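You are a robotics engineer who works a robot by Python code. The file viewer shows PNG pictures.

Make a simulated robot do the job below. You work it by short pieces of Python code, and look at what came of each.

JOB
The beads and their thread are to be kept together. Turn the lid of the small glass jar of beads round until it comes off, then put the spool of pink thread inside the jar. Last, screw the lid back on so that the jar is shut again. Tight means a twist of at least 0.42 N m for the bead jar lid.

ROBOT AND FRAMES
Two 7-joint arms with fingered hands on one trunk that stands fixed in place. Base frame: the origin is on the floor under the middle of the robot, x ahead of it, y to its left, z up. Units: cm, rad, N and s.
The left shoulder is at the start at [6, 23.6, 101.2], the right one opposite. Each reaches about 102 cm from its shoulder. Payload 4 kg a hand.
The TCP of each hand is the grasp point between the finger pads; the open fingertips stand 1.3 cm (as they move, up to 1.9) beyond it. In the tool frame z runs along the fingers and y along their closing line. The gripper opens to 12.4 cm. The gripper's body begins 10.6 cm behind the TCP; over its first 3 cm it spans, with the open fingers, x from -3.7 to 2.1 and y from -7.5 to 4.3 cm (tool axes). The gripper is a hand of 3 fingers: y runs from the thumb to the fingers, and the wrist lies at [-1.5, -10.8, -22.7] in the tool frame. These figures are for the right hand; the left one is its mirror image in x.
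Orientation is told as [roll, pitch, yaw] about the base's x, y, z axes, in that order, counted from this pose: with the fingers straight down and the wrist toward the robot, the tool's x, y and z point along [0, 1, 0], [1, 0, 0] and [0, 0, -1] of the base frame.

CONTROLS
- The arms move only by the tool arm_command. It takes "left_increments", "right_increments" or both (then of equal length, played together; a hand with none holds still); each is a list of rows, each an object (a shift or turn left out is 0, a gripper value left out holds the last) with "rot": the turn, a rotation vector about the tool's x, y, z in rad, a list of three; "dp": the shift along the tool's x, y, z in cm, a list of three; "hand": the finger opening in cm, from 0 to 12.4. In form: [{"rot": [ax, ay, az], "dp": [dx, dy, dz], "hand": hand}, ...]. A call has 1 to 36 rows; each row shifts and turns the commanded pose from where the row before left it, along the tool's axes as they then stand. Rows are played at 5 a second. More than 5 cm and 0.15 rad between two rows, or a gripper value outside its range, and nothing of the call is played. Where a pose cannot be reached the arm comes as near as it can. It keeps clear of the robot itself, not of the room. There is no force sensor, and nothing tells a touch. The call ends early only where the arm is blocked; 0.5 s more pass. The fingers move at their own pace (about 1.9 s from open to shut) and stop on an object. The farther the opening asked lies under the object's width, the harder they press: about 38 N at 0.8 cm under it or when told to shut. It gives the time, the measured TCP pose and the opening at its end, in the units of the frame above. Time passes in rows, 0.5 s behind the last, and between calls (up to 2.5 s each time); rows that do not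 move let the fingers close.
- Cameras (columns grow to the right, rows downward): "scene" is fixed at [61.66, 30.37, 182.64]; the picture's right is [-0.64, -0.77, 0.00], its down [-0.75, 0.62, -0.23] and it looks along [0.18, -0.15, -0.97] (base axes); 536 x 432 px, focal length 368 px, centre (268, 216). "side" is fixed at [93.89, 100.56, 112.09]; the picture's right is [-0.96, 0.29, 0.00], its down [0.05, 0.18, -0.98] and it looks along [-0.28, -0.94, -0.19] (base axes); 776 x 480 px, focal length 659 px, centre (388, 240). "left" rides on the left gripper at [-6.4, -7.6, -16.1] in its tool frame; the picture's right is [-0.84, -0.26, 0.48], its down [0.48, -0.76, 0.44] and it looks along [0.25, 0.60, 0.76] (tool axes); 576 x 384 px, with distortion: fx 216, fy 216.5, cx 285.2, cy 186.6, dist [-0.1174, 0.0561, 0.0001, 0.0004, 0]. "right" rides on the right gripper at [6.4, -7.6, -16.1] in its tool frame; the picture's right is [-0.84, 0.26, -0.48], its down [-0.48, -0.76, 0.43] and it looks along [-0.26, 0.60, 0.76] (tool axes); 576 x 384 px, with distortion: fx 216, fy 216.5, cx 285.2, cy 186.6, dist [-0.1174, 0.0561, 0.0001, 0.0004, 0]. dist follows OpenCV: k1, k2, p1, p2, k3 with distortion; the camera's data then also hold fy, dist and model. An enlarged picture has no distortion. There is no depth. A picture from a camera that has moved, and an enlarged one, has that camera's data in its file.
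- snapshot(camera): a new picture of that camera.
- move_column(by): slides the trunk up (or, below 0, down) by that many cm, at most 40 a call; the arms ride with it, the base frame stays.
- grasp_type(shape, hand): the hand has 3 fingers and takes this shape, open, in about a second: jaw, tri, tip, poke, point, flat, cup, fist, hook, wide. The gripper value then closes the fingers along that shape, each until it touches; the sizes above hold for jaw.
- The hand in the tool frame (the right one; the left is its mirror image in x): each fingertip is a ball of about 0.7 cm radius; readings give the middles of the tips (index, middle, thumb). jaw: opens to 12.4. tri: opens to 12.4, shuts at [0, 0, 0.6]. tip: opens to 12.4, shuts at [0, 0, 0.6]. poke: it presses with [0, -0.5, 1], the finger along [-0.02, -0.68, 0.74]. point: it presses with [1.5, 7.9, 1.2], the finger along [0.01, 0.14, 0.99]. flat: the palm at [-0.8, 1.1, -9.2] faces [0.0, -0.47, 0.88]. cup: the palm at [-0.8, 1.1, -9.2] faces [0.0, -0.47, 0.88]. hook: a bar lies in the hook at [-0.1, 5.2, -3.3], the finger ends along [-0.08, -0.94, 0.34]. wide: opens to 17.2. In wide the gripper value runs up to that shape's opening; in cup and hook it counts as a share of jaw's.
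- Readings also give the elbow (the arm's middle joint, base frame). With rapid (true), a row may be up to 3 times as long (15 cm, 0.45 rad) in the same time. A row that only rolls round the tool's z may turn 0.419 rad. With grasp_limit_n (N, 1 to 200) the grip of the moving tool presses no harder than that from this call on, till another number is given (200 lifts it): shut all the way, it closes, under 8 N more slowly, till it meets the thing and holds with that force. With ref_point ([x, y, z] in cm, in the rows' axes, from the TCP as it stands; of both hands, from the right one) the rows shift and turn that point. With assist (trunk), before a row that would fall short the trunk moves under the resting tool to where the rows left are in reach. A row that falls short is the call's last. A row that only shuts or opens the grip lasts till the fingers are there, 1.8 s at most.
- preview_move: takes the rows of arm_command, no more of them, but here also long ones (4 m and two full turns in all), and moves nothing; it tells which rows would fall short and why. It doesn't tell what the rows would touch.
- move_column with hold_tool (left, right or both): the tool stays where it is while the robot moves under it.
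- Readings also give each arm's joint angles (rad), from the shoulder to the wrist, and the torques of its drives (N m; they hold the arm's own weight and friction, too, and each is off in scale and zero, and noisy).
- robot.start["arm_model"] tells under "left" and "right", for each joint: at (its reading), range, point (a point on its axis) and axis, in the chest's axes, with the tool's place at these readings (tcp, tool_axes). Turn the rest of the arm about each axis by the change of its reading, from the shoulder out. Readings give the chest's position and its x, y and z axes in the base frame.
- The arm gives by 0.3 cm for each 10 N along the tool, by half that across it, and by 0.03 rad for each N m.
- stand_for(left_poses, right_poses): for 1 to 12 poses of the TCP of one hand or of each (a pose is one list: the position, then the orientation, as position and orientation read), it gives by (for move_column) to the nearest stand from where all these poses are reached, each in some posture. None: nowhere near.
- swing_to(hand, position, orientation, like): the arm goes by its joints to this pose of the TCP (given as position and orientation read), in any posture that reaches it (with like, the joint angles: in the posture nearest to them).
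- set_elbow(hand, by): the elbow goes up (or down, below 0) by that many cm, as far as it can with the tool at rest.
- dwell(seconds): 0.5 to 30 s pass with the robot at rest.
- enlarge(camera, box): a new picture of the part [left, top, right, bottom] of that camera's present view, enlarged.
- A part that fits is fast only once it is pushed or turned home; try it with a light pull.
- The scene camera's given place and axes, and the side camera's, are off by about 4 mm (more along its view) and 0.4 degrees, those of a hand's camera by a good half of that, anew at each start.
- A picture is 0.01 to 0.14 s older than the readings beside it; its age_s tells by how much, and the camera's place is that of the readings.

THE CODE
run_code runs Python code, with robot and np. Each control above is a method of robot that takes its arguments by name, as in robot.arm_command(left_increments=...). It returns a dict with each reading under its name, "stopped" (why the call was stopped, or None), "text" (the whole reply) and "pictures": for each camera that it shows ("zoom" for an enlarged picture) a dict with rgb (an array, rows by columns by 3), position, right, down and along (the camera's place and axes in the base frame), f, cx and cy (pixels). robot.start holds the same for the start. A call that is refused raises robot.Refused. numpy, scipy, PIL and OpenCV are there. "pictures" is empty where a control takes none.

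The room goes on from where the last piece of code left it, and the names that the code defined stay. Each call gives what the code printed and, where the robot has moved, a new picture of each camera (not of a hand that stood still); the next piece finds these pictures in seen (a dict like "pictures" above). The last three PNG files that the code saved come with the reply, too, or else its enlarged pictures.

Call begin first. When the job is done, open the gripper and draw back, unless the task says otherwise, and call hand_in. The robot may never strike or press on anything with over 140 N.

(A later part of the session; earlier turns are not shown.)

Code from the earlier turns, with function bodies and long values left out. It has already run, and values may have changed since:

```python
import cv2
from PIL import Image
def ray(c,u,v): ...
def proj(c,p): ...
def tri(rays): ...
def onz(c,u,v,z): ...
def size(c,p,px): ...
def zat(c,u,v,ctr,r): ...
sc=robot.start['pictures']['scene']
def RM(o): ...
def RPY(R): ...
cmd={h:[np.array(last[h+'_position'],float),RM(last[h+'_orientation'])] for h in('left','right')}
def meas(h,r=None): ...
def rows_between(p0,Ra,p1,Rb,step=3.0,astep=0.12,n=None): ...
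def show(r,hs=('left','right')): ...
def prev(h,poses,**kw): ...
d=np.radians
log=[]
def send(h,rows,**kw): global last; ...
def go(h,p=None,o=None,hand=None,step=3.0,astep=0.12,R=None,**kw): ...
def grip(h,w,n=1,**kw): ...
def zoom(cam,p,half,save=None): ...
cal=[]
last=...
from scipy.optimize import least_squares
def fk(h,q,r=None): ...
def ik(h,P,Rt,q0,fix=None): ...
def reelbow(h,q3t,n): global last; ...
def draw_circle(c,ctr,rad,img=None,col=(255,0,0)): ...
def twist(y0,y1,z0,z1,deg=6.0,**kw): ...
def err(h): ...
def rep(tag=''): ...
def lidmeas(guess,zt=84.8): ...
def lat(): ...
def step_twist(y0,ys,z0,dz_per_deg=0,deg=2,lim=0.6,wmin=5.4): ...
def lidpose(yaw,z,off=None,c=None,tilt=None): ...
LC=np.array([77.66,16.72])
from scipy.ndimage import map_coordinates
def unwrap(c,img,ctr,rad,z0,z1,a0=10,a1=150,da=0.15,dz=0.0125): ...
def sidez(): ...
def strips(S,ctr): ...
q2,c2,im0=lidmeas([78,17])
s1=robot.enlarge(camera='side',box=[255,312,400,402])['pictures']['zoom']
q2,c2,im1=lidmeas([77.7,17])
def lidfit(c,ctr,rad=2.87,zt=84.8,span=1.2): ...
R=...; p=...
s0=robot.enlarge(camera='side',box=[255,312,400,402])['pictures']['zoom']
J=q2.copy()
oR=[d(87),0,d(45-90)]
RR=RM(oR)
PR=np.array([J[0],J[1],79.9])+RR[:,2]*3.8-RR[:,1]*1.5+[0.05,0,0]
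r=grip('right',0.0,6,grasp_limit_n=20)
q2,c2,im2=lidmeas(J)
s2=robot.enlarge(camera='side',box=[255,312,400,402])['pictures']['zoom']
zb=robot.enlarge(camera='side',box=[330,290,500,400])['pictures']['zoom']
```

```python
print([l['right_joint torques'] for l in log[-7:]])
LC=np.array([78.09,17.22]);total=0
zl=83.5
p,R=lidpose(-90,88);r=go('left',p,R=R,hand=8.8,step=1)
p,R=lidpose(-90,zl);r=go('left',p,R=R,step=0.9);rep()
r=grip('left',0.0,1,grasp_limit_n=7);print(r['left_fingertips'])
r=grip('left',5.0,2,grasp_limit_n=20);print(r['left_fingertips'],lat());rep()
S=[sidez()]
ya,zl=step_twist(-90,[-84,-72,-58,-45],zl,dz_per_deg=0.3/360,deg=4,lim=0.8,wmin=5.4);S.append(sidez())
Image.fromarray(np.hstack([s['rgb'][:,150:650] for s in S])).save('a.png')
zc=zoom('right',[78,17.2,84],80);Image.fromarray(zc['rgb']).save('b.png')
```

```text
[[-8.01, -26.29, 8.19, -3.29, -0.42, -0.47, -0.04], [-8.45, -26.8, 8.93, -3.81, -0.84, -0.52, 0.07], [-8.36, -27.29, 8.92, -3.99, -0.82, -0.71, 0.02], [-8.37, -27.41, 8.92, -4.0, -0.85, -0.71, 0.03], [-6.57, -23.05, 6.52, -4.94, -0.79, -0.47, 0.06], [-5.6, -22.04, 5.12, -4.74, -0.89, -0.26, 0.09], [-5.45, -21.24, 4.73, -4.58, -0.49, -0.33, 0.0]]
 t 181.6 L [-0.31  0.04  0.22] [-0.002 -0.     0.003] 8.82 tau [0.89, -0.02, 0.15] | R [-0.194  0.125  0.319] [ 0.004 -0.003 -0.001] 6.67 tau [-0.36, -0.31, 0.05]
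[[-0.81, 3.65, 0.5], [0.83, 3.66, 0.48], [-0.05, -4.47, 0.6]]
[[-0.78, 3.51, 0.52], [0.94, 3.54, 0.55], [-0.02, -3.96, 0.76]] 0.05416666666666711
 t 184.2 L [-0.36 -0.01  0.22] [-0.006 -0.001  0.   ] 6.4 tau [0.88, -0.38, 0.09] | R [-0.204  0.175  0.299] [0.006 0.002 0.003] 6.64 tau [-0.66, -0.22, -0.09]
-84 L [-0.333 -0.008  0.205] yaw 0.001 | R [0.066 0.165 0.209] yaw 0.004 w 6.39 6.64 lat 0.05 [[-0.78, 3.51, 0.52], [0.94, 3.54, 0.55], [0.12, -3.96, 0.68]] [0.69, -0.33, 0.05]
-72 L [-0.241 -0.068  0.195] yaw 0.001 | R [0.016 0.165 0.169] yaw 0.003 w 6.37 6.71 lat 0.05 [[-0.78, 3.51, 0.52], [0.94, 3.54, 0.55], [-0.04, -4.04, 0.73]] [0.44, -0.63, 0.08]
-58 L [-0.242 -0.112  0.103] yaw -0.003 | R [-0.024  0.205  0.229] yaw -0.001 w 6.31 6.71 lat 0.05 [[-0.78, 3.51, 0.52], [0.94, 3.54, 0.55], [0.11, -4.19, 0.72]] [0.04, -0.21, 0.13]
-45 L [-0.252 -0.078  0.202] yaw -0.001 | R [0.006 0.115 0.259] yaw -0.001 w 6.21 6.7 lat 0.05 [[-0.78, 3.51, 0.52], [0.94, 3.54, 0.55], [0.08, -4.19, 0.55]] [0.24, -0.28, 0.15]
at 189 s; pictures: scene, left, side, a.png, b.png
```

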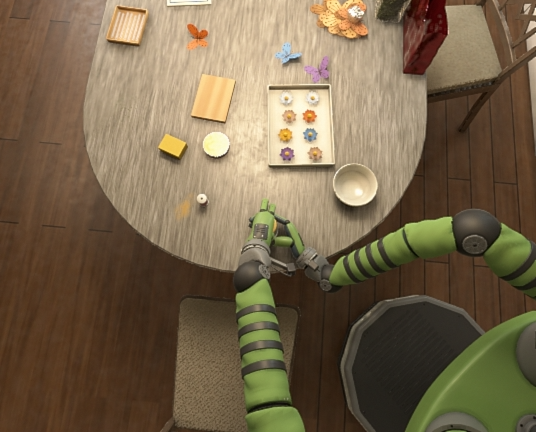

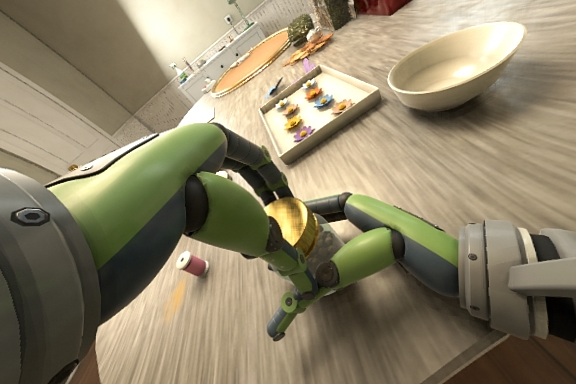

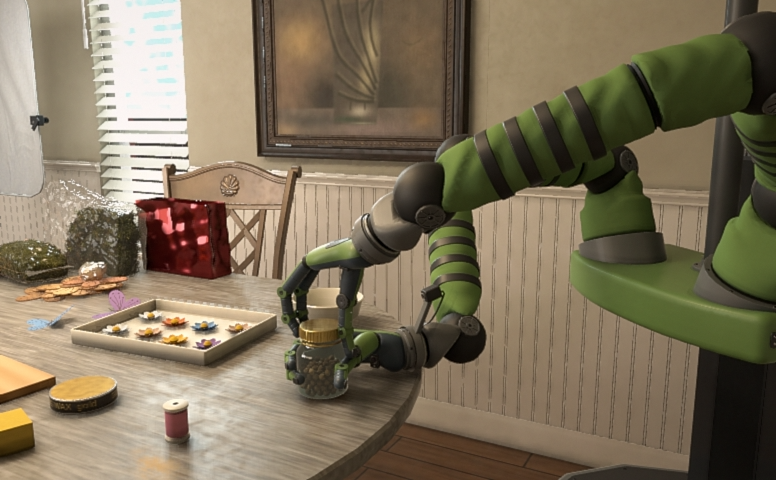

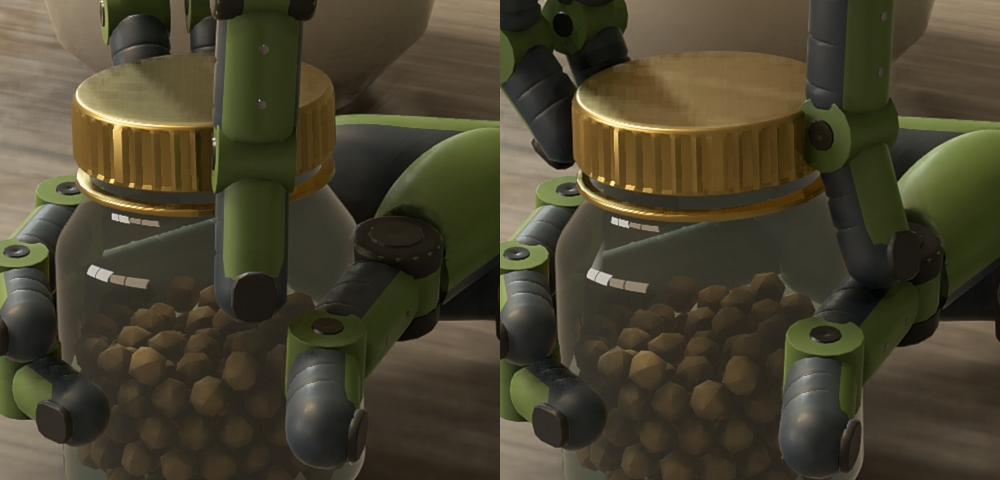

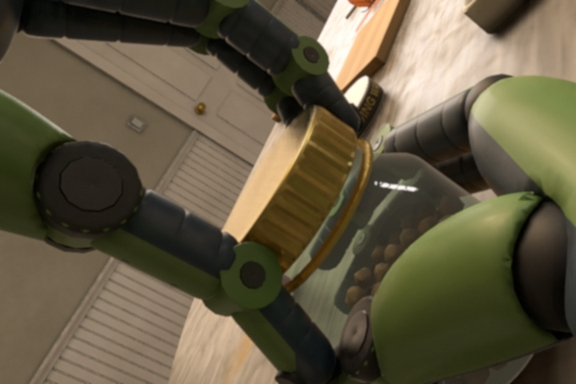

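```python
total=76
r=grip('left',8.6,2)
r=twist(-45,-90,zl,zl,deg=7)
r=grip('right',0.0,3,grasp_limit_n=2)
oR=[d(84.5),0,d(45-90)];RR=RM(oR)
PR=np.array([J[0],J[1],80.0])+RR[:,2]*3.8-RR[:,1]*1.5+[0.05,0,0]
r=go('right',PR,oR,step=0.2,astep=0.015);rep();print(r['right_joint torques'])
r=grip('right',0.0,5,grasp_limit_n=20);rep();print(r['right_joint torques'],r['right_fingertips'])
def unstroke(y0=-90,y1=-45,first=False):
    global zl,total
    if not first:
        grip('left',8.6,2);twist(ya_[0],y0,zl,zl,deg=7)
    r=grip('left',0.0,1,grasp_limit_n=7)
    r=grip('left',5.0,2,grasp_limit_n=20);print('closed',r['left_fingertips'],round(lat(),2))
    assert abs(lat())<0.7
    y,zl=step_twist(y0,[(y0+y1)/2,y1],zl,dz_per_deg=0.3/360,deg=4,lim=0.8,wmin=5.4)
    total+=y-y0;ya_[0]=y;print('total',total)
    assert y==y1
    return sidez()
ya_=[-90]
S=[unstroke(first=True)];S.append(unstroke())
Image.fromarray(np.hstack([s['rgb'][:,150:650] for s in S])).save('a.png')
zc=zoom('right',[78,17.2,84],80);Image.fromarray(zc['rgb']).save('b.png')
```

```text
t 194.6 L [-0.07   0.07   0.112] [-0.001  0.007  0.001] 8.66 tau [0.9, -0.01, 0.13] | R [ 0.085 -0.006  0.034] [-0.001 -0.004 -0.001] 6.77 tau [-0.82, -0.59, 0.03]
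[-9.03, -27.27, 8.97, -3.4, -0.82, -0.59, 0.03]
 t 195.7 L [-0.09   0.09   0.092] [0.001 0.007 0.003] 8.66 tau [0.91, 0.08, 0.11] | R [-0.095  0.104  0.074] [-0.001 -0.004 -0.001] 6.77 tau [-0.8, -0.82, 0.01]
[-8.25, -27.56, 8.74, -4.05, -0.8, -0.82, 0.01] [[0.73, 3.25, 0.33], [-0.88, 1.95, 0.36], [0.01, -4.18, 0.74]]
closed [[-0.81, 3.72, 0.52], [0.93, 3.67, 0.45], [0.0, -3.91, 0.73]] -0.09
-67.5 L [-0.198  0.104  0.144] yaw 0.003 | R [-0.105  0.124  0.024] yaw 0.002 w 6.25 6.78 lat -0.09 [[-0.81, 3.72, 0.52], [0.93, 3.67, 0.45], [-0.02, -4.01, 0.67]] [0.81, 0.22, 0.23]
-45 L [-0.172  0.042  0.105] yaw 0.002 | R [-0.095  0.094  0.054] yaw 0.0 w 6.24 6.57 lat -0.23 [[-0.81, 3.72, 0.52], [1.05, 3.59, 0.6], [0.05, -4.03, 0.67]] [0.47, 0.02, 0.26]
total 121
closed [[-0.81, 3.47, 0.53], [0.91, 3.59, 0.5], [0.03, -4.02, 0.75]] 0.22
-67.5 L [-0.368 -0.106  0.076] yaw -0.004 | R [0.065 0.164 0.154] yaw 0.002 w 6.24 6.7 lat 0.22 [[-0.81, 3.47, 0.53], [0.91, 3.59, 0.5], [0.14, -4.06, 0.66]] [0.33, -0.28, 0.14]
-45 L [-0.252 -0.148  0.038] yaw 0.001 | R [-0.015  0.194  0.004] yaw 0.002 w 6.33 6.7 lat 0.22 [[-0.81, 3.47, 0.53], [0.91, 3.59, 0.5], [0.02, -3.86, 0.8]] [-0.06, -0.25, 0.12]
total 166
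at 212 s; pictures: scene, side, a.png, b.png
```

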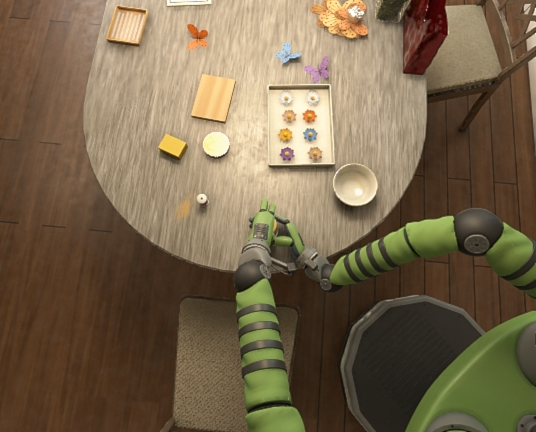

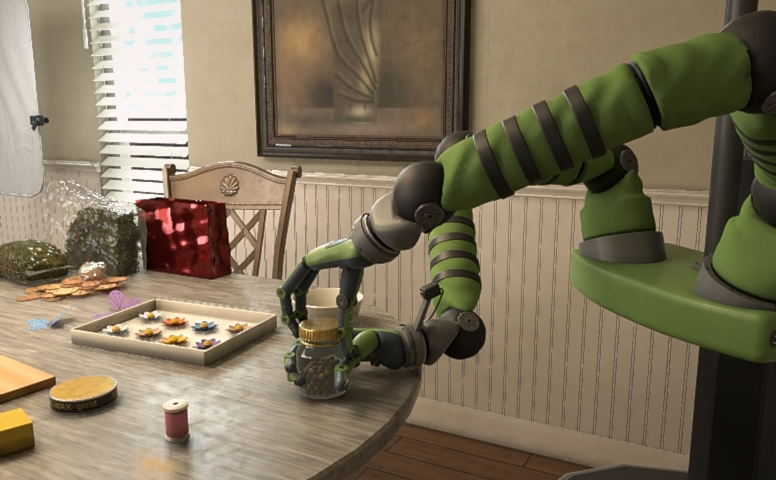

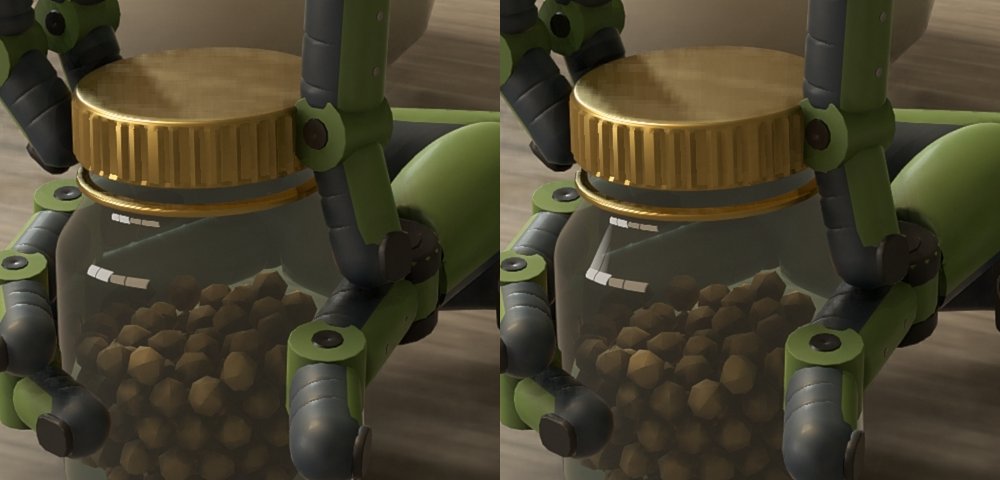

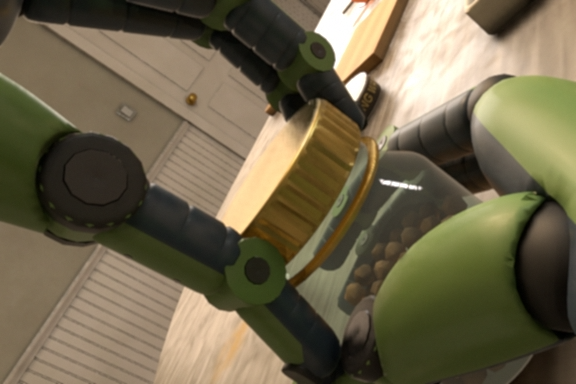

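```python
S=[unstroke() for i in range(3)]
def trylift(dz=0.35):
    p,R=cmd['left'];r0=last
    r=go('left',p+[0,0,dz],step=0.12)
    print('lift: L dz',round(r['left_position'][2]-r0['left_position'][2],2),'R dz',round(r['right_position'][2]-r0['right_position'][2],2),'tau2',r0['left_joint torques'][1],r['left_joint torques'][1],r0['right_joint torques'][1],r['right_joint torques'][1])
    return sidez()
S.append(trylift())
Image.fromarray(np.hstack([s['rgb'][:300,190:530] for s in S])).save('a.png')
zc=zoom('right',[78,17.2,84],80);Image.fromarray(zc['rgb']).save('b.png')
```

```text
closed [[-0.79, 3.65, 0.46], [0.97, 3.7, 0.51], [-0.01, -3.84, 0.59]] 0.09
-67.5 L [-0.288  0.024  0.119] yaw -0.004 | R [-0.085  0.154 -0.036] yaw 0.005 w 6.24 6.6 lat 0.09 [[-0.79, 3.65, 0.46], [0.97, 3.7, 0.51], [0.12, -3.89, 0.73]] [0.41, -0.17, 0.12]
-45 L [-0.252 -0.018 -0.01 ] yaw 0.001 | R [-0.065  0.174 -0.026] yaw 0.0 w 6.23 6.54 lat 0.09 [[-0.79, 3.65, 0.46], [0.97, 3.7, 0.51], [0.02, -3.88, 0.69]] [0.11, -0.41, 0.16]
total 211
closed [[-0.76, 3.62, 0.54], [0.82, 3.72, 0.52], [0.0, -3.9, 0.83]] 0.18
-67.5 L [-0.248 -0.016  0.031] yaw 0.003 | R [-0.075  0.164 -0.006] yaw 0.003 w 6.31 6.56 lat 0.31 [[-0.76, 3.62, 0.54], [0.84, 3.79, 0.57], [0.13, -3.85, 0.75]] [0.66, -0.47, 0.12]
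-45 L [-0.232  0.062 -0.087] yaw -0.002 | R [-0.075  0.174 -0.006] yaw 0.001 w 6.15 6.56 lat 0.38 [[-0.76, 3.62, 0.54], [0.87, 3.83, 0.49], [0.02, -3.99, 0.66]] [0.31, -0.63, 0.14]
total 256
closed [[-0.76, 3.89, 0.4], [1.03, 3.92, 0.44], [0.02, -3.69, 0.75]] 0.05
-67.5 L [-0.278  0.114 -0.016] yaw -0.001 | R [ 0.045  0.154 -0.036] yaw 0.003 w 6.16 6.74 lat -0.2 [[-0.76, 3.89, 0.4], [1.03, 3.78, 0.52], [-0.07, -3.83, 0.74]] [0.36, -0.5, 0.11]
-45 L [-0.312  0.072  0.015] yaw 0.005 | R [ 0.095  0.114 -0.026] yaw 0.003 w 6.16 6.74 lat -0.2 [[-0.76, 3.89, 0.4], [1.03, 3.78, 0.52], [0.09, -3.74, 0.72]] [0.07, -1.03, 0.05]
total 301
lift: L dz 0.38 R dz -0.01 tau2 -23.87 -24.8 -26.77 -25.88
at 241 s; pictures: scene, left, side, a.png, b.png
```

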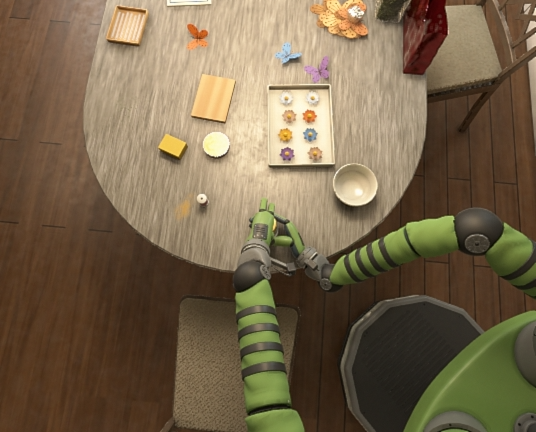

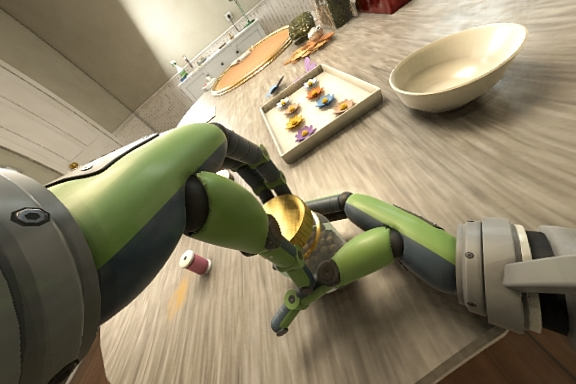

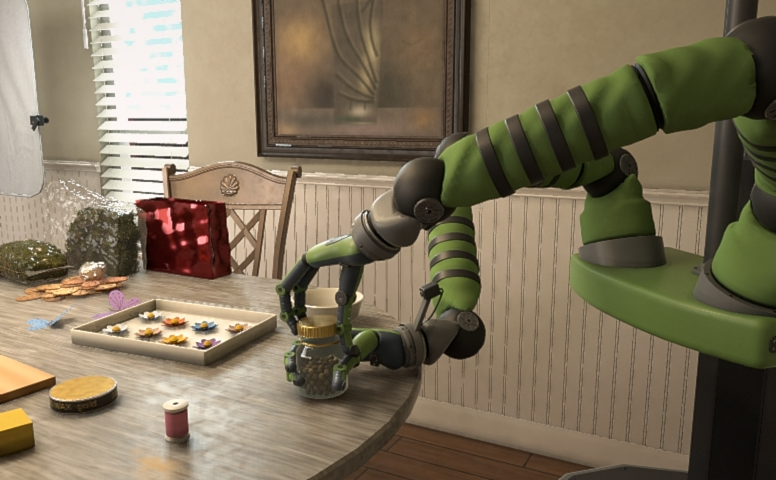

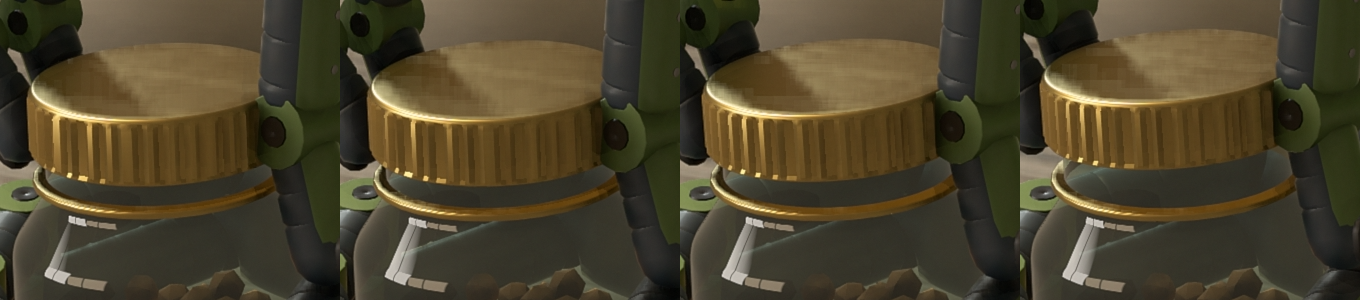

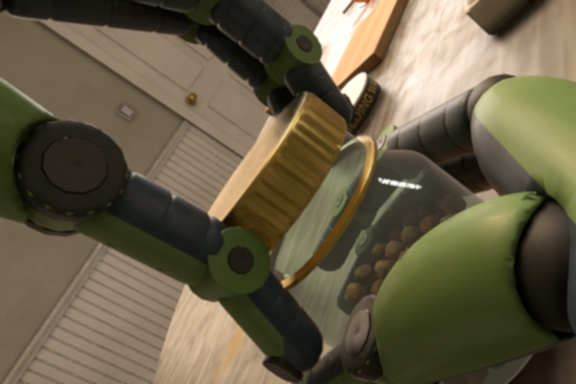

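```python
ZOFF=zl;print('z at release',ZOFF)
p,R=cmd['left']
r=go('left',p+[0,0,1.5],step=0.25);rep();s1=sidez()
r=go('left',p+[0,0,7],step=1);rep();print(r['left_fingertips'])
s2=robot.enlarge(camera='side',box=[240,255,420,405])['pictures']['zoom']
zc=zoom('right',[78,17.2,86],100)
Image.fromarray(s1['rgb']).save('a.png');Image.fromarray(s2['rgb']).save('b.png');Image.fromarray(zc['rgb']).save('c.png')
```

```text
z at release 83.72499999999998
 t 242.5 L [-0.392  0.062 -0.015] [-0.003 -0.     0.005] 6.16 tau [0.4, -0.54, 0.14] | R [ 0.045  0.104 -0.046] [-0.001 -0.003  0.001] 6.74 tau [-0.72, -0.66, 0.05]
 t 244.7 L [-0.402  0.092 -0.125] [-0.003 -0.     0.005] 6.16 tau [0.31, -0.69, 0.14] | R [0.075 0.064 0.074] [-0.001 -0.003  0.001] 6.74 tau [-0.72, -0.67, 0.02]
[[-0.69, 3.8, 0.5], [1.03, 3.78, 0.52], [-0.06, -3.82, 0.63]]
at 245 s; pictures: scene, left, side, a.png, b.png, c.png
```

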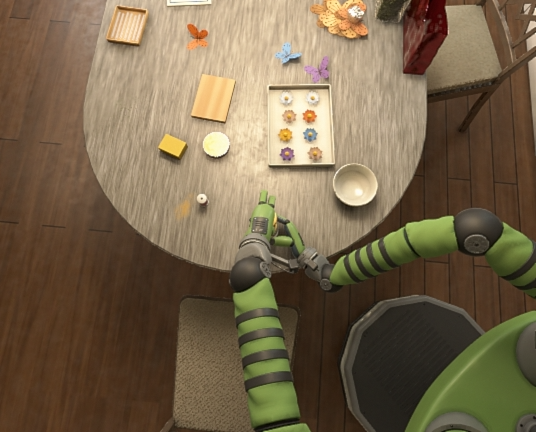

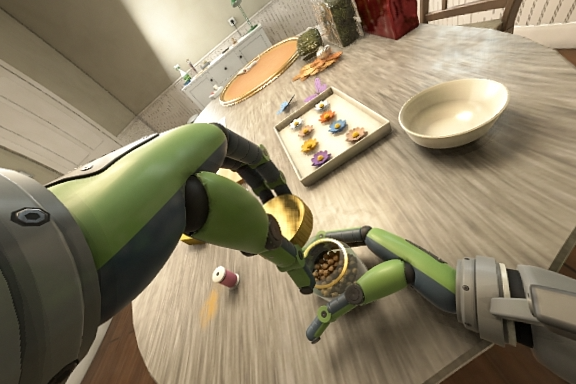

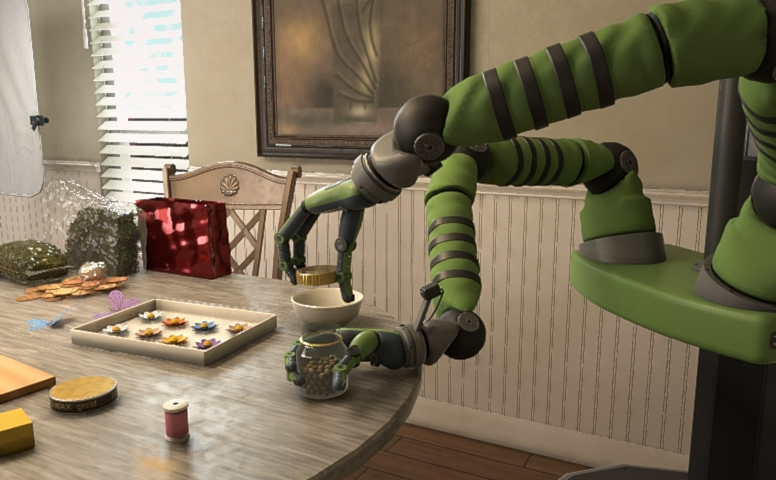

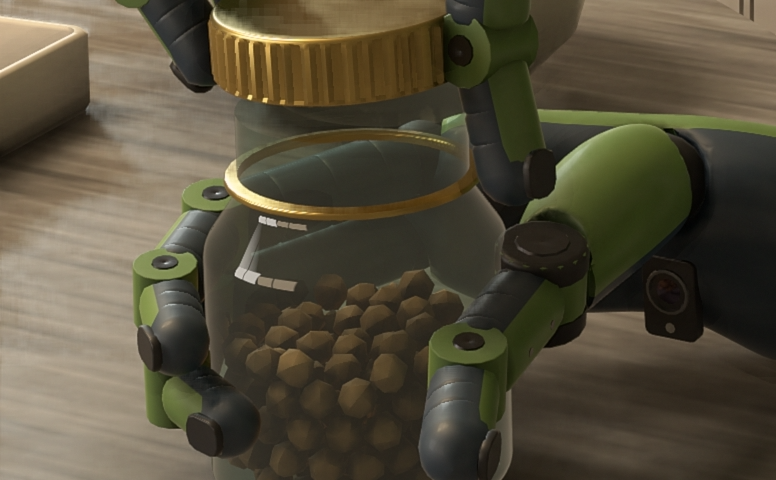

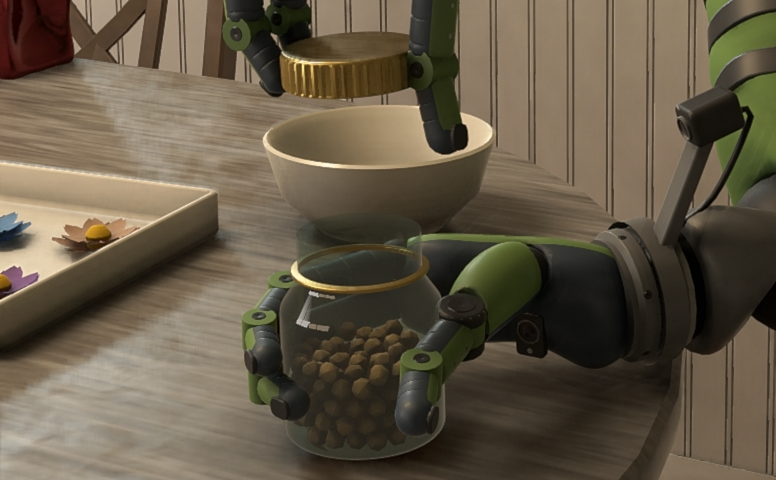

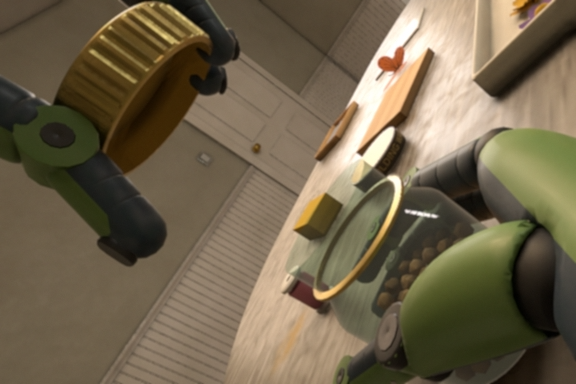

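```python
p,R=lidpose(-45,91,c=[80,31]);r=go('left',p,R=R,step=1.5)
p,R=lidpose(-45,83,c=[80,31]);r=go('left',p,R=R,step=1.5);show(r)
c=robot.snapshot(camera='left')['pictures']['left']
ze=zoom('left',[76,33,75.7],90);Image.fromarray(ze['rgb']).save('a.png')
zs_=robot.enlarge(camera='side',box=[230,330,430,480])['pictures']['zoom'];Image.fromarray(zs_['rgb']).save('b.png')
Image.fromarray(sc['rgb'][220:300,160:300]).resize((840,480),Image.BICUBIC).save('c.png')
```

```text
t 249.4 stopped None chest z 100.93
left p [79.47, 31.44, 82.92] o [-0.002, -0.212, -0.78] w 6.08 | cmd [79.682 31.318 83.   ] [ 0.    -0.209 -0.785]
    q [0.71, 0.972, 0.813, 1.285, -0.344, 0.583, -0.99] tau [-7.95, -25.72, 9.18, -4.82, 0.53, -0.4, 0.11] elb [33.71, 49.74, 112.91]
right p [79.67, 20.99, 79.71] o [1.476, -0.003, -0.784] w 6.74 | cmd [79.595 20.926 79.636] [ 1.475  0.    -0.785]
    q [-0.227, 1.478, 0.387, 1.363, 0.201, -1.223, 0.723] tau [-8.25, -26.95, 8.79, -3.81, -0.72, -0.64, 0.01] elb [44.8, -13.62, 104.74]
at 249 s; pictures: scene, left, side, a.png, b.png, c.png
```

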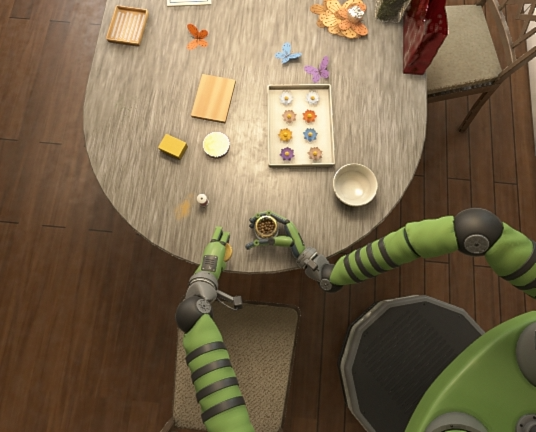

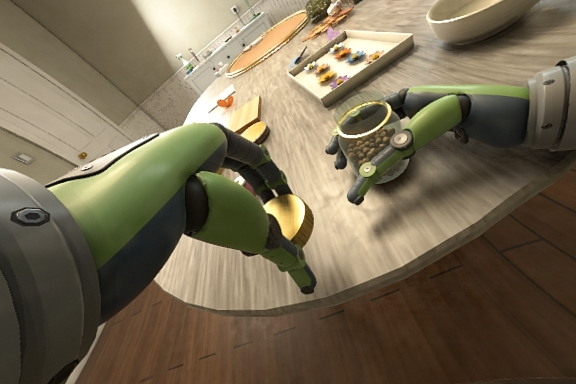

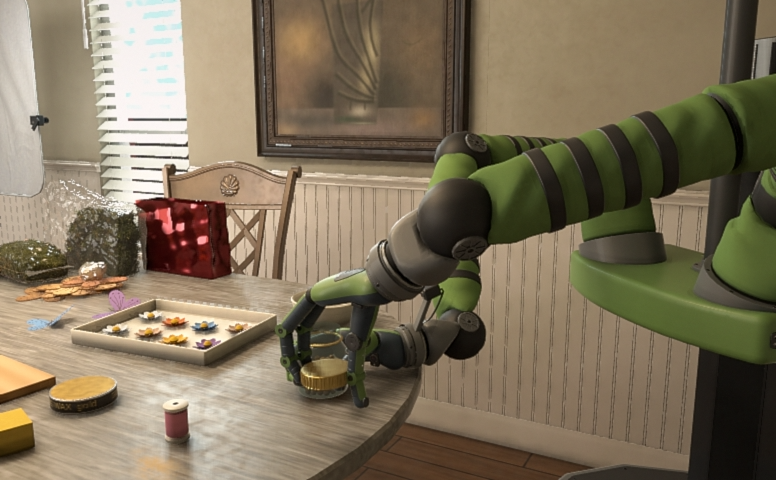

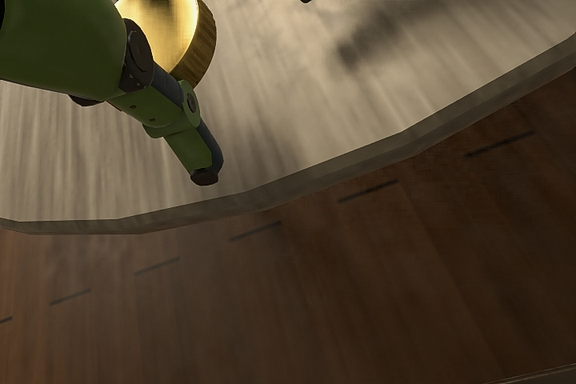

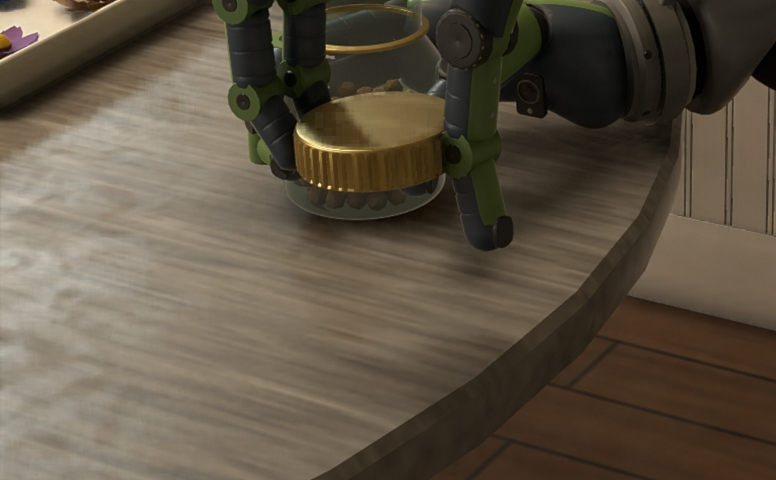

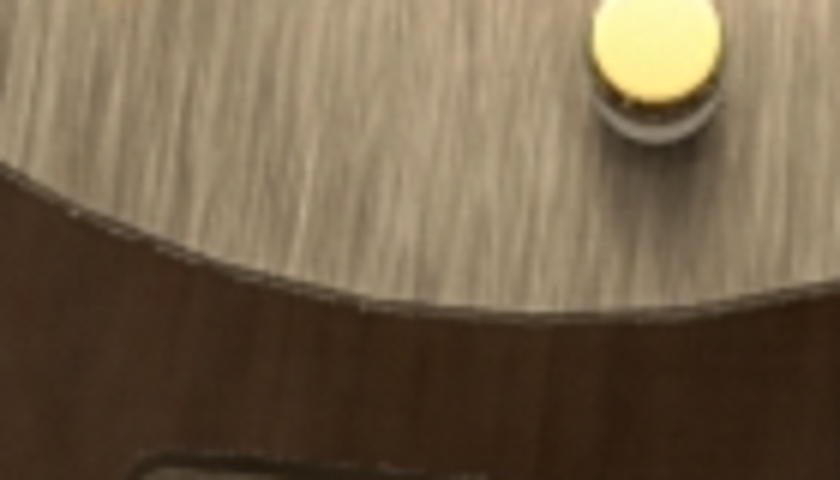

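```python
for u,v in [(20,221),(110,219),(240,192),(320,163),(400,132),(490,84),(575,37)]:
    print('top',onz(ze,u,v,75.75))
for u,v in [(135,234),(250,211),(415,155)]:
    print('low',onz(ze,u,v,73.5),onz(ze,u,v,74.5))
for u,v in [(320,478),(455,392),(580,288),(640,210),(672,150)]:
    print('side top',onz(zs_,u,v,75.65))
for u,v in [(0,155),(75,205),(215,260),(365,298),(520,312),(680,309)]:
    print('scene top',onz(sc,160+u/6,220+v/6,75.65))
print(tri([ray(ze,240,192),ray(zs_,455,392)]),tri([ray(ze,400,132),ray(zs_,580,288)]))
zl1=zoom('left',[80,31,84],45);zl2=robot.enlarge(camera='side',box=[270,340,390,414])['pictures']['zoom'];zl3=zoom('right',[80,31,84],35)
Image.fromarray(zl1['rgb']).save('a.png');Image.fromarray(zl2['rgb']).save('b.png');Image.fromarray(zl3['rgb']).save('c.png')
```

```text
top [90.166 42.291 75.75 ]
top [84.039 38.868 75.75 ]
top [77.831 34.224 75.75 ]
top [74.875 31.378 75.75 ]
top [72.241 28.736 75.75 ]
top [69.669 25.483 75.75 ]
top [67.418 22.549 75.75 ]
low [83.715 39.057 73.5  ] [83.017 38.865 74.5  ]
low [78.048 34.737 73.5  ] [77.59  34.728 74.5  ]
low [71.924 28.906 73.5  ] [71.724 29.143 74.5  ]
side top [83.773 39.322 75.65 ]
side top [78.362 35.259 75.65 ]
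side top [71.937 28.964 75.65 ]
side top [67.475 22.878 75.65 ]
side top [64.078 17.242 75.65 ]
scene top [94.2   44.525 75.65 ]
scene top [89.895 43.144 75.65 ]
scene top [83.447 39.499 75.65 ]
scene top [77.408 35.028 75.65 ]
scene top [72.152 29.694 75.65 ]
scene top [67.381 23.675 75.65 ]
(array([78.137, 34.225, 75.088]), [0.02, 0.02]) (array([72.08 , 28.813, 75.675]), [0.19, 0.19])
at 249 s; pictures: a.png, b.png, c.png
```

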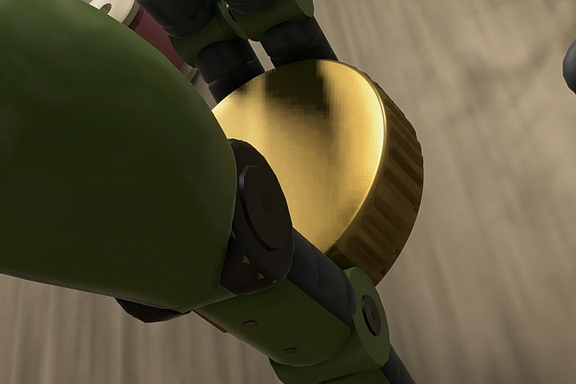

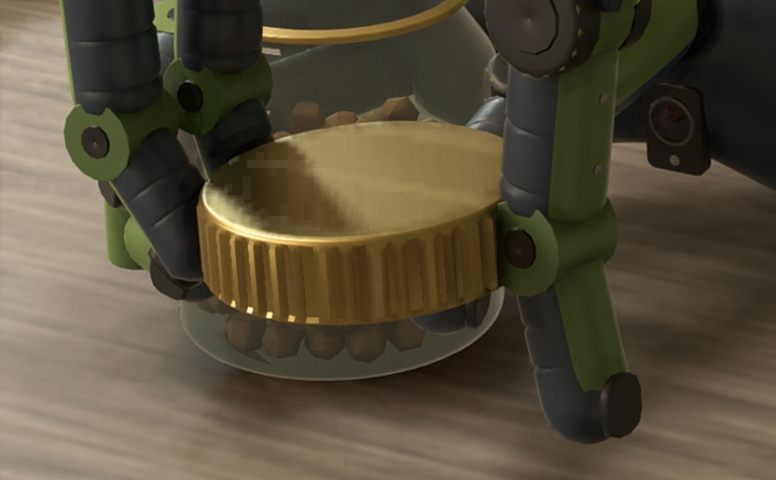

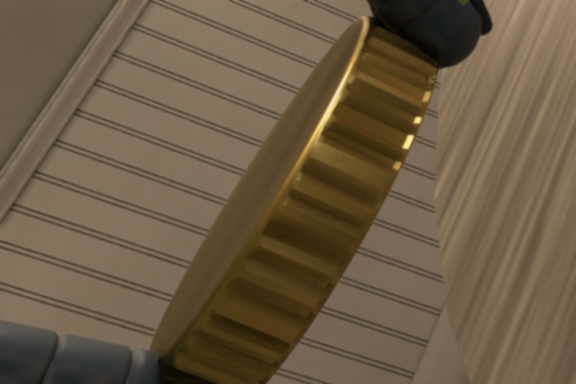

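```python
def fitcircle(views,x0,rad=2.82):
    # views: (camera, points); every view gets its own small shift
    def f(x):
        c=x[:3];n=np.array([x[3],x[4],1.]);n/=np.linalg.norm(n);res=[]
        a=np.cross(n,[0,1,0]);a/=np.linalg.norm(a);b=np.cross(n,a);t=np.linspace(0,2*np.pi,2000)
        for k,(cam,pts,sig) in enumerate(views):
            sh=x[5+3*k:8+3*k]
            uv=proj(cam,c+sh+rad*(np.outer(np.cos(t),a)+np.outer(np.sin(t),b)))
            for p in pts:
                dd=uv-p;i=np.argmin((dd**2).sum(1));tg=uv[(i+1)%1999]-uv[i-1 if i>0 else -2];tg/=np.linalg.norm(tg)
                res.append((dd[i,0]*tg[1]-dd[i,1]*tg[0])/1.5)
            res+=list(sh/sig)
        return np.array(res)
    s=least_squares(f,np.r_[x0,0,0,np.zeros(3*len(views))],diff_step=None,loss='soft_l1')
    return s.x[:3],np.degrees(s.x[3:5]),s.x[5:].reshape(-1,3),np.abs(s.fun).mean()
V=[(zl1,[(215,105),(260,75),(320,59),(360,72),(385,110),(384,160),(360,215),(325,255)],0.12),
   (zl2,[(203,196),(215,222),(260,240),(330,243),(400,233),(460,216),(498,200),(420,121),(350,124),(280,140),(230,163)],0.5),
   (zl3,[(368,18),(355,70),(330,120),(290,185),(250,245),(200,310),(165,352),(330,50),(280,112),(230,190),(185,275)],0.25)]
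print(fitcircle(V,[79.9,31.1,84.1]))
print(meas('left')[0])
p,R=meas('left');print([p+R@np.array(f) for f in last['left_fingertips']])
```

```text
(array([80.089, 31.079, 84.756]), array([ 2.983, -2.578]), array([[-0.04 , -0.016,  0.071],
       [ 0.134,  0.484, -0.429],
       [ 0.159, -0.018, -0.276]]), np.float64(1.0735802361043083))
[79.47 31.44 82.92]
[array([81.607, 28.143, 83.195]), array([82.853, 29.386, 83.143]), array([76.866, 33.93 , 81.5  ])]
at 249 s; pictures: none, as the robot has not moved
```

```python
TILT=15.5
LD=np.array([78.62,31.62])
p,R=lidpose(-45,79.5,c=LD);r=go('left',p,R=R,step=0.8,astep=0.02);show(r,['left'])
for z in (78.3,77.5,76.9,76.5):
    p,R=lidpose(-45,z,c=LD);r=go('left',p,R=R,step=0.3)
    print(z,err('left')[0],r['left_joint torques'],r['left_gripper_width'],r['left_elbow'])
    if err('left')[0][2]>0.3: break
zl1=zoom('left',[LD[0],LD[1],76.5],70);zl2=zoom('side',[LD[0],LD[1],77],45);zl3=zoom('right',[LD[0],LD[1],77],45)
```

```text
t 250.9 stopped None chest z 100.93
left p [77.96, 32.0, 79.45] o [0.0, -0.269, -0.782] w 6.05 | cmd [78.302 31.938 79.5  ] [ 0.    -0.271 -0.785]
    q [0.81, 1.019, 0.867, 1.367, -0.335, 0.497, -1.077] tau [-7.55, -24.56, 9.84, -3.98, 0.5, -0.39, 0.1] elb [32.35, 52.19, 110.8]
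78.3 [-0.322  0.122  0.02 ] [-7.32, -24.67, 9.83, -4.27, 0.5, -0.38, 0.09] 6.05 [32.62, 52.12, 109.79]
77.5 [-0.442  0.092 -0.16 ] [-7.4, -24.59, 9.91, -3.94, 0.42, -0.39, 0.08] 6.05 [32.81, 52.02, 109.4]
76.9 [-0.402  0.072 -0.09 ] [-7.11, -24.82, 10.05, -3.62, 0.39, -0.44, 0.08] 6.05 [32.86, 52.45, 108.96]
76.5 [-0.472  0.112 -0.15 ] [-8.1, -25.08, 9.74, -3.93, 0.45, -0.2, 0.1] 6.05 [33.01, 52.12, 108.26]
at 254 s; pictures: scene, left, side, 335_zoom.png, 336_zoom.png, 338_zoom.png
```

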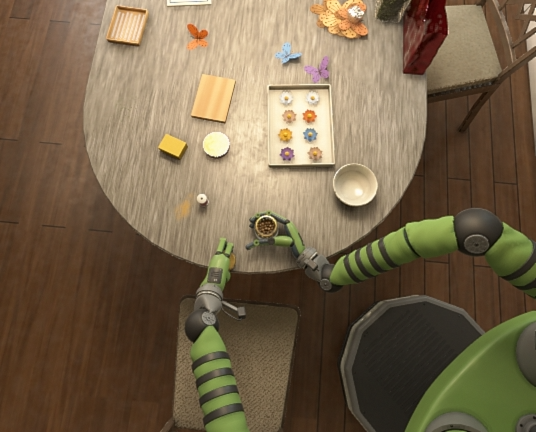

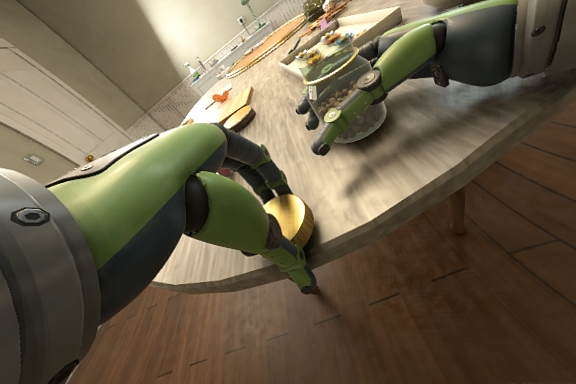

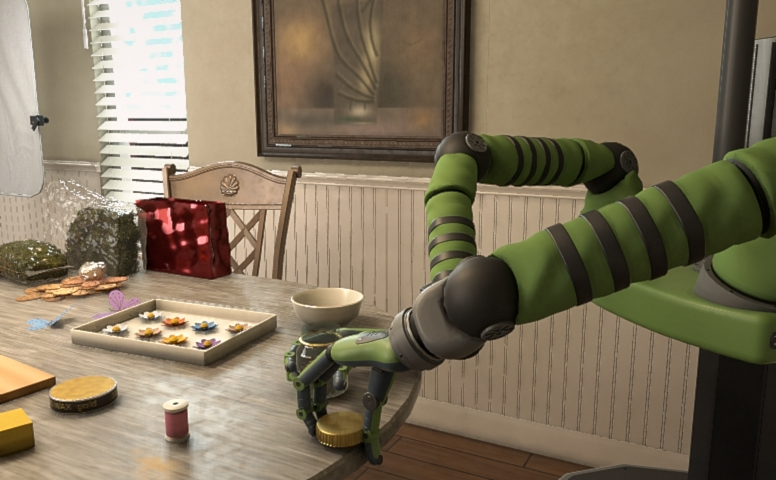

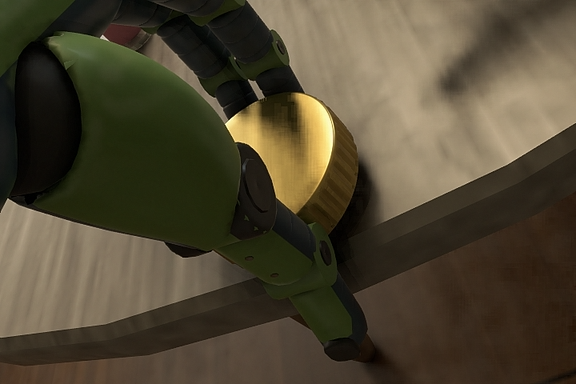

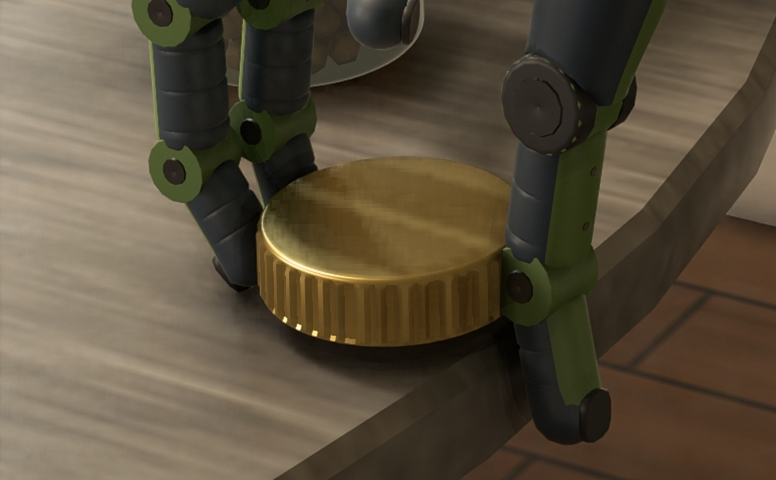

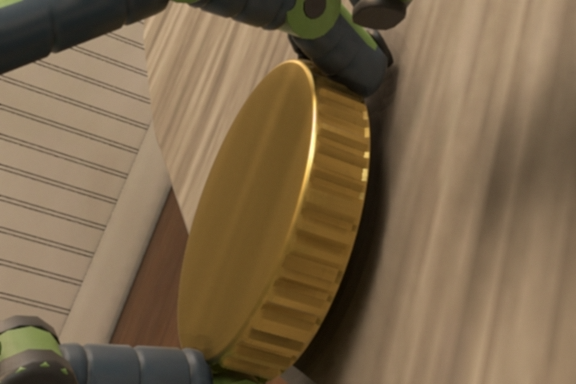

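```python
LD=LD+np.array([0.707,-0.707])*0.35
p,R=lidpose(-45,76.5,c=LD);r=go('left',p,R=R,step=0.15);print(err('left')[0],r['left_joint torques'])
base=np.array(r['left_joint torques'])
for z in (76.3,76.15,76.0,75.85,75.7,75.55):
    p,R=lidpose(-45,z,c=LD);r=go('left',p,R=R,step=0.3)
    print(z,r['left_position'],err('left')[0],r['left_joint torques'],r['left_gripper_width'])
    if r['left_joint torques'][1]-base[1]>2.5: break
zdown=z
zl1=zoom('left',[LD[0],LD[1],76.5],70);zl2=zoom('side',[LD[0],LD[1],77],45);zl3=zoom('right',[LD[0],LD[1],77],45)
```

```text
[-0.399  0.119  0.04 ] [-8.04, -24.72, 9.74, -4.15, 0.5, -0.37, 0.15]
76.3 [78.12, 31.83, 76.37] [-0.429  0.139  0.07 ] [-6.9, -23.3, 9.17, -3.81, 0.33, -0.2, 0.06] 6.05
76.15 [78.14, 31.82, 76.35] [-0.409  0.129  0.2  ] [-6.48, -22.74, 8.04, -3.65, 0.19, -0.32, 0.11] 6.05
76.0 [78.19, 31.7, 76.27] [-0.359  0.009  0.27 ] [-5.58, -21.88, 6.91, -4.03, -0.1, -0.33, 0.04] 6.1
at 257 s; pictures: scene, left, side, 345_zoom.png, 346_zoom.png, 348_zoom.png
```

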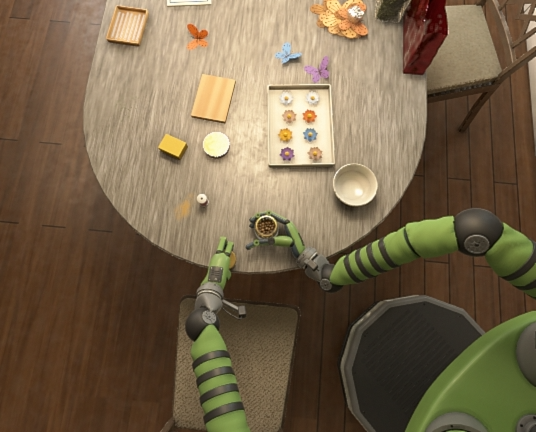

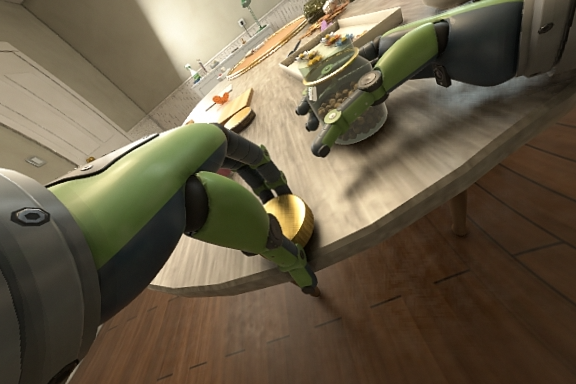

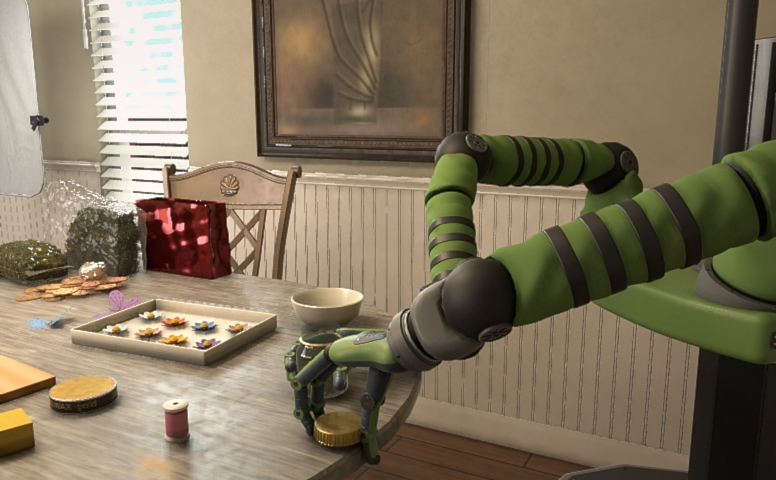

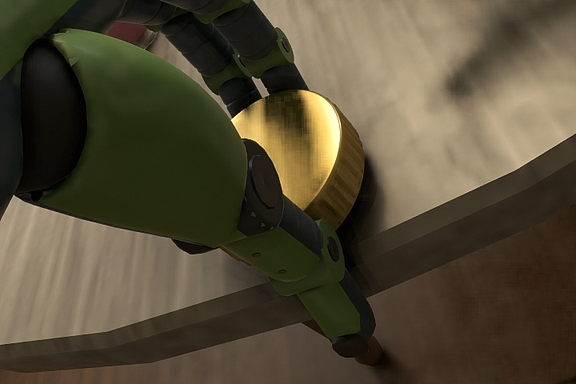

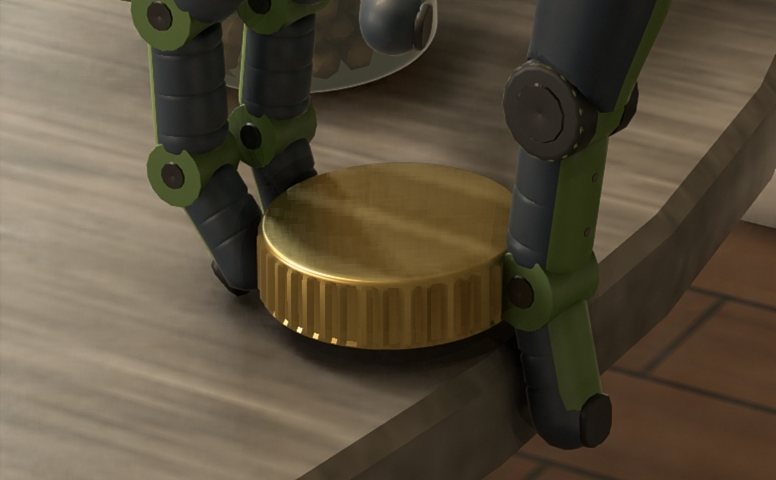

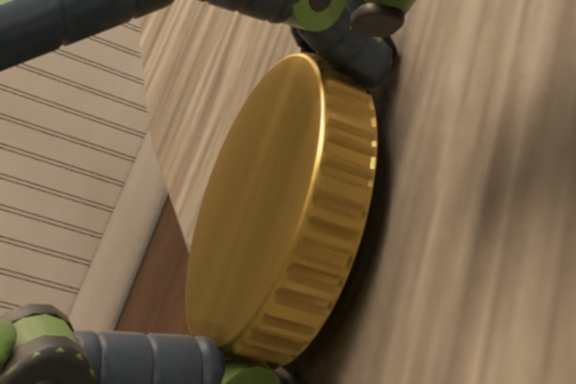

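```python
p,R=lidpose(-45,76.2,c=LD);r=go('left',p,R=R,step=0.3);print(r['left_position'],r['left_joint torques'])
r=grip('left',5.0,3,grasp_limit_n=3);print(r['left_fingertips'],r['left_gripper_width'])
r=grip('left',5.0,3,grasp_limit_n=1);print(r['left_fingertips'],r['left_gripper_width'])
r=send('left',[{'hand':6.9},{},{'hand':7.3},{},{'hand':7.8},{}]);print(r['left_fingertips'],r['left_gripper_width'],r['left_position'])
zl1=zoom('left',[LD[0],LD[1],76.5],70);zl2=zoom('side',[LD[0],LD[1],77],45);zl3=zoom('right',[LD[0],LD[1],77],45)
```

```text
[78.19, 31.7, 76.28] [-6.84, -23.48, 7.43, -3.69, 0.08, -0.28, 0.08]
[[-0.78, 3.78, 0.53], [0.93, 3.9, 0.56], [-0.07, -4.2, 0.67]] 6.37
[[-0.78, 3.78, 0.53], [0.84, 3.9, 0.48], [-0.07, -4.2, 0.67]] 6.51
[[-0.87, 4.64, 0.48], [0.86, 4.71, 0.5], [0.0, -4.69, 0.47]] 7.92 [78.15, 31.7, 76.17]
at 261 s; pictures: scene, left, side, 355_zoom.png, 356_zoom.png, 358_zoom.png
```

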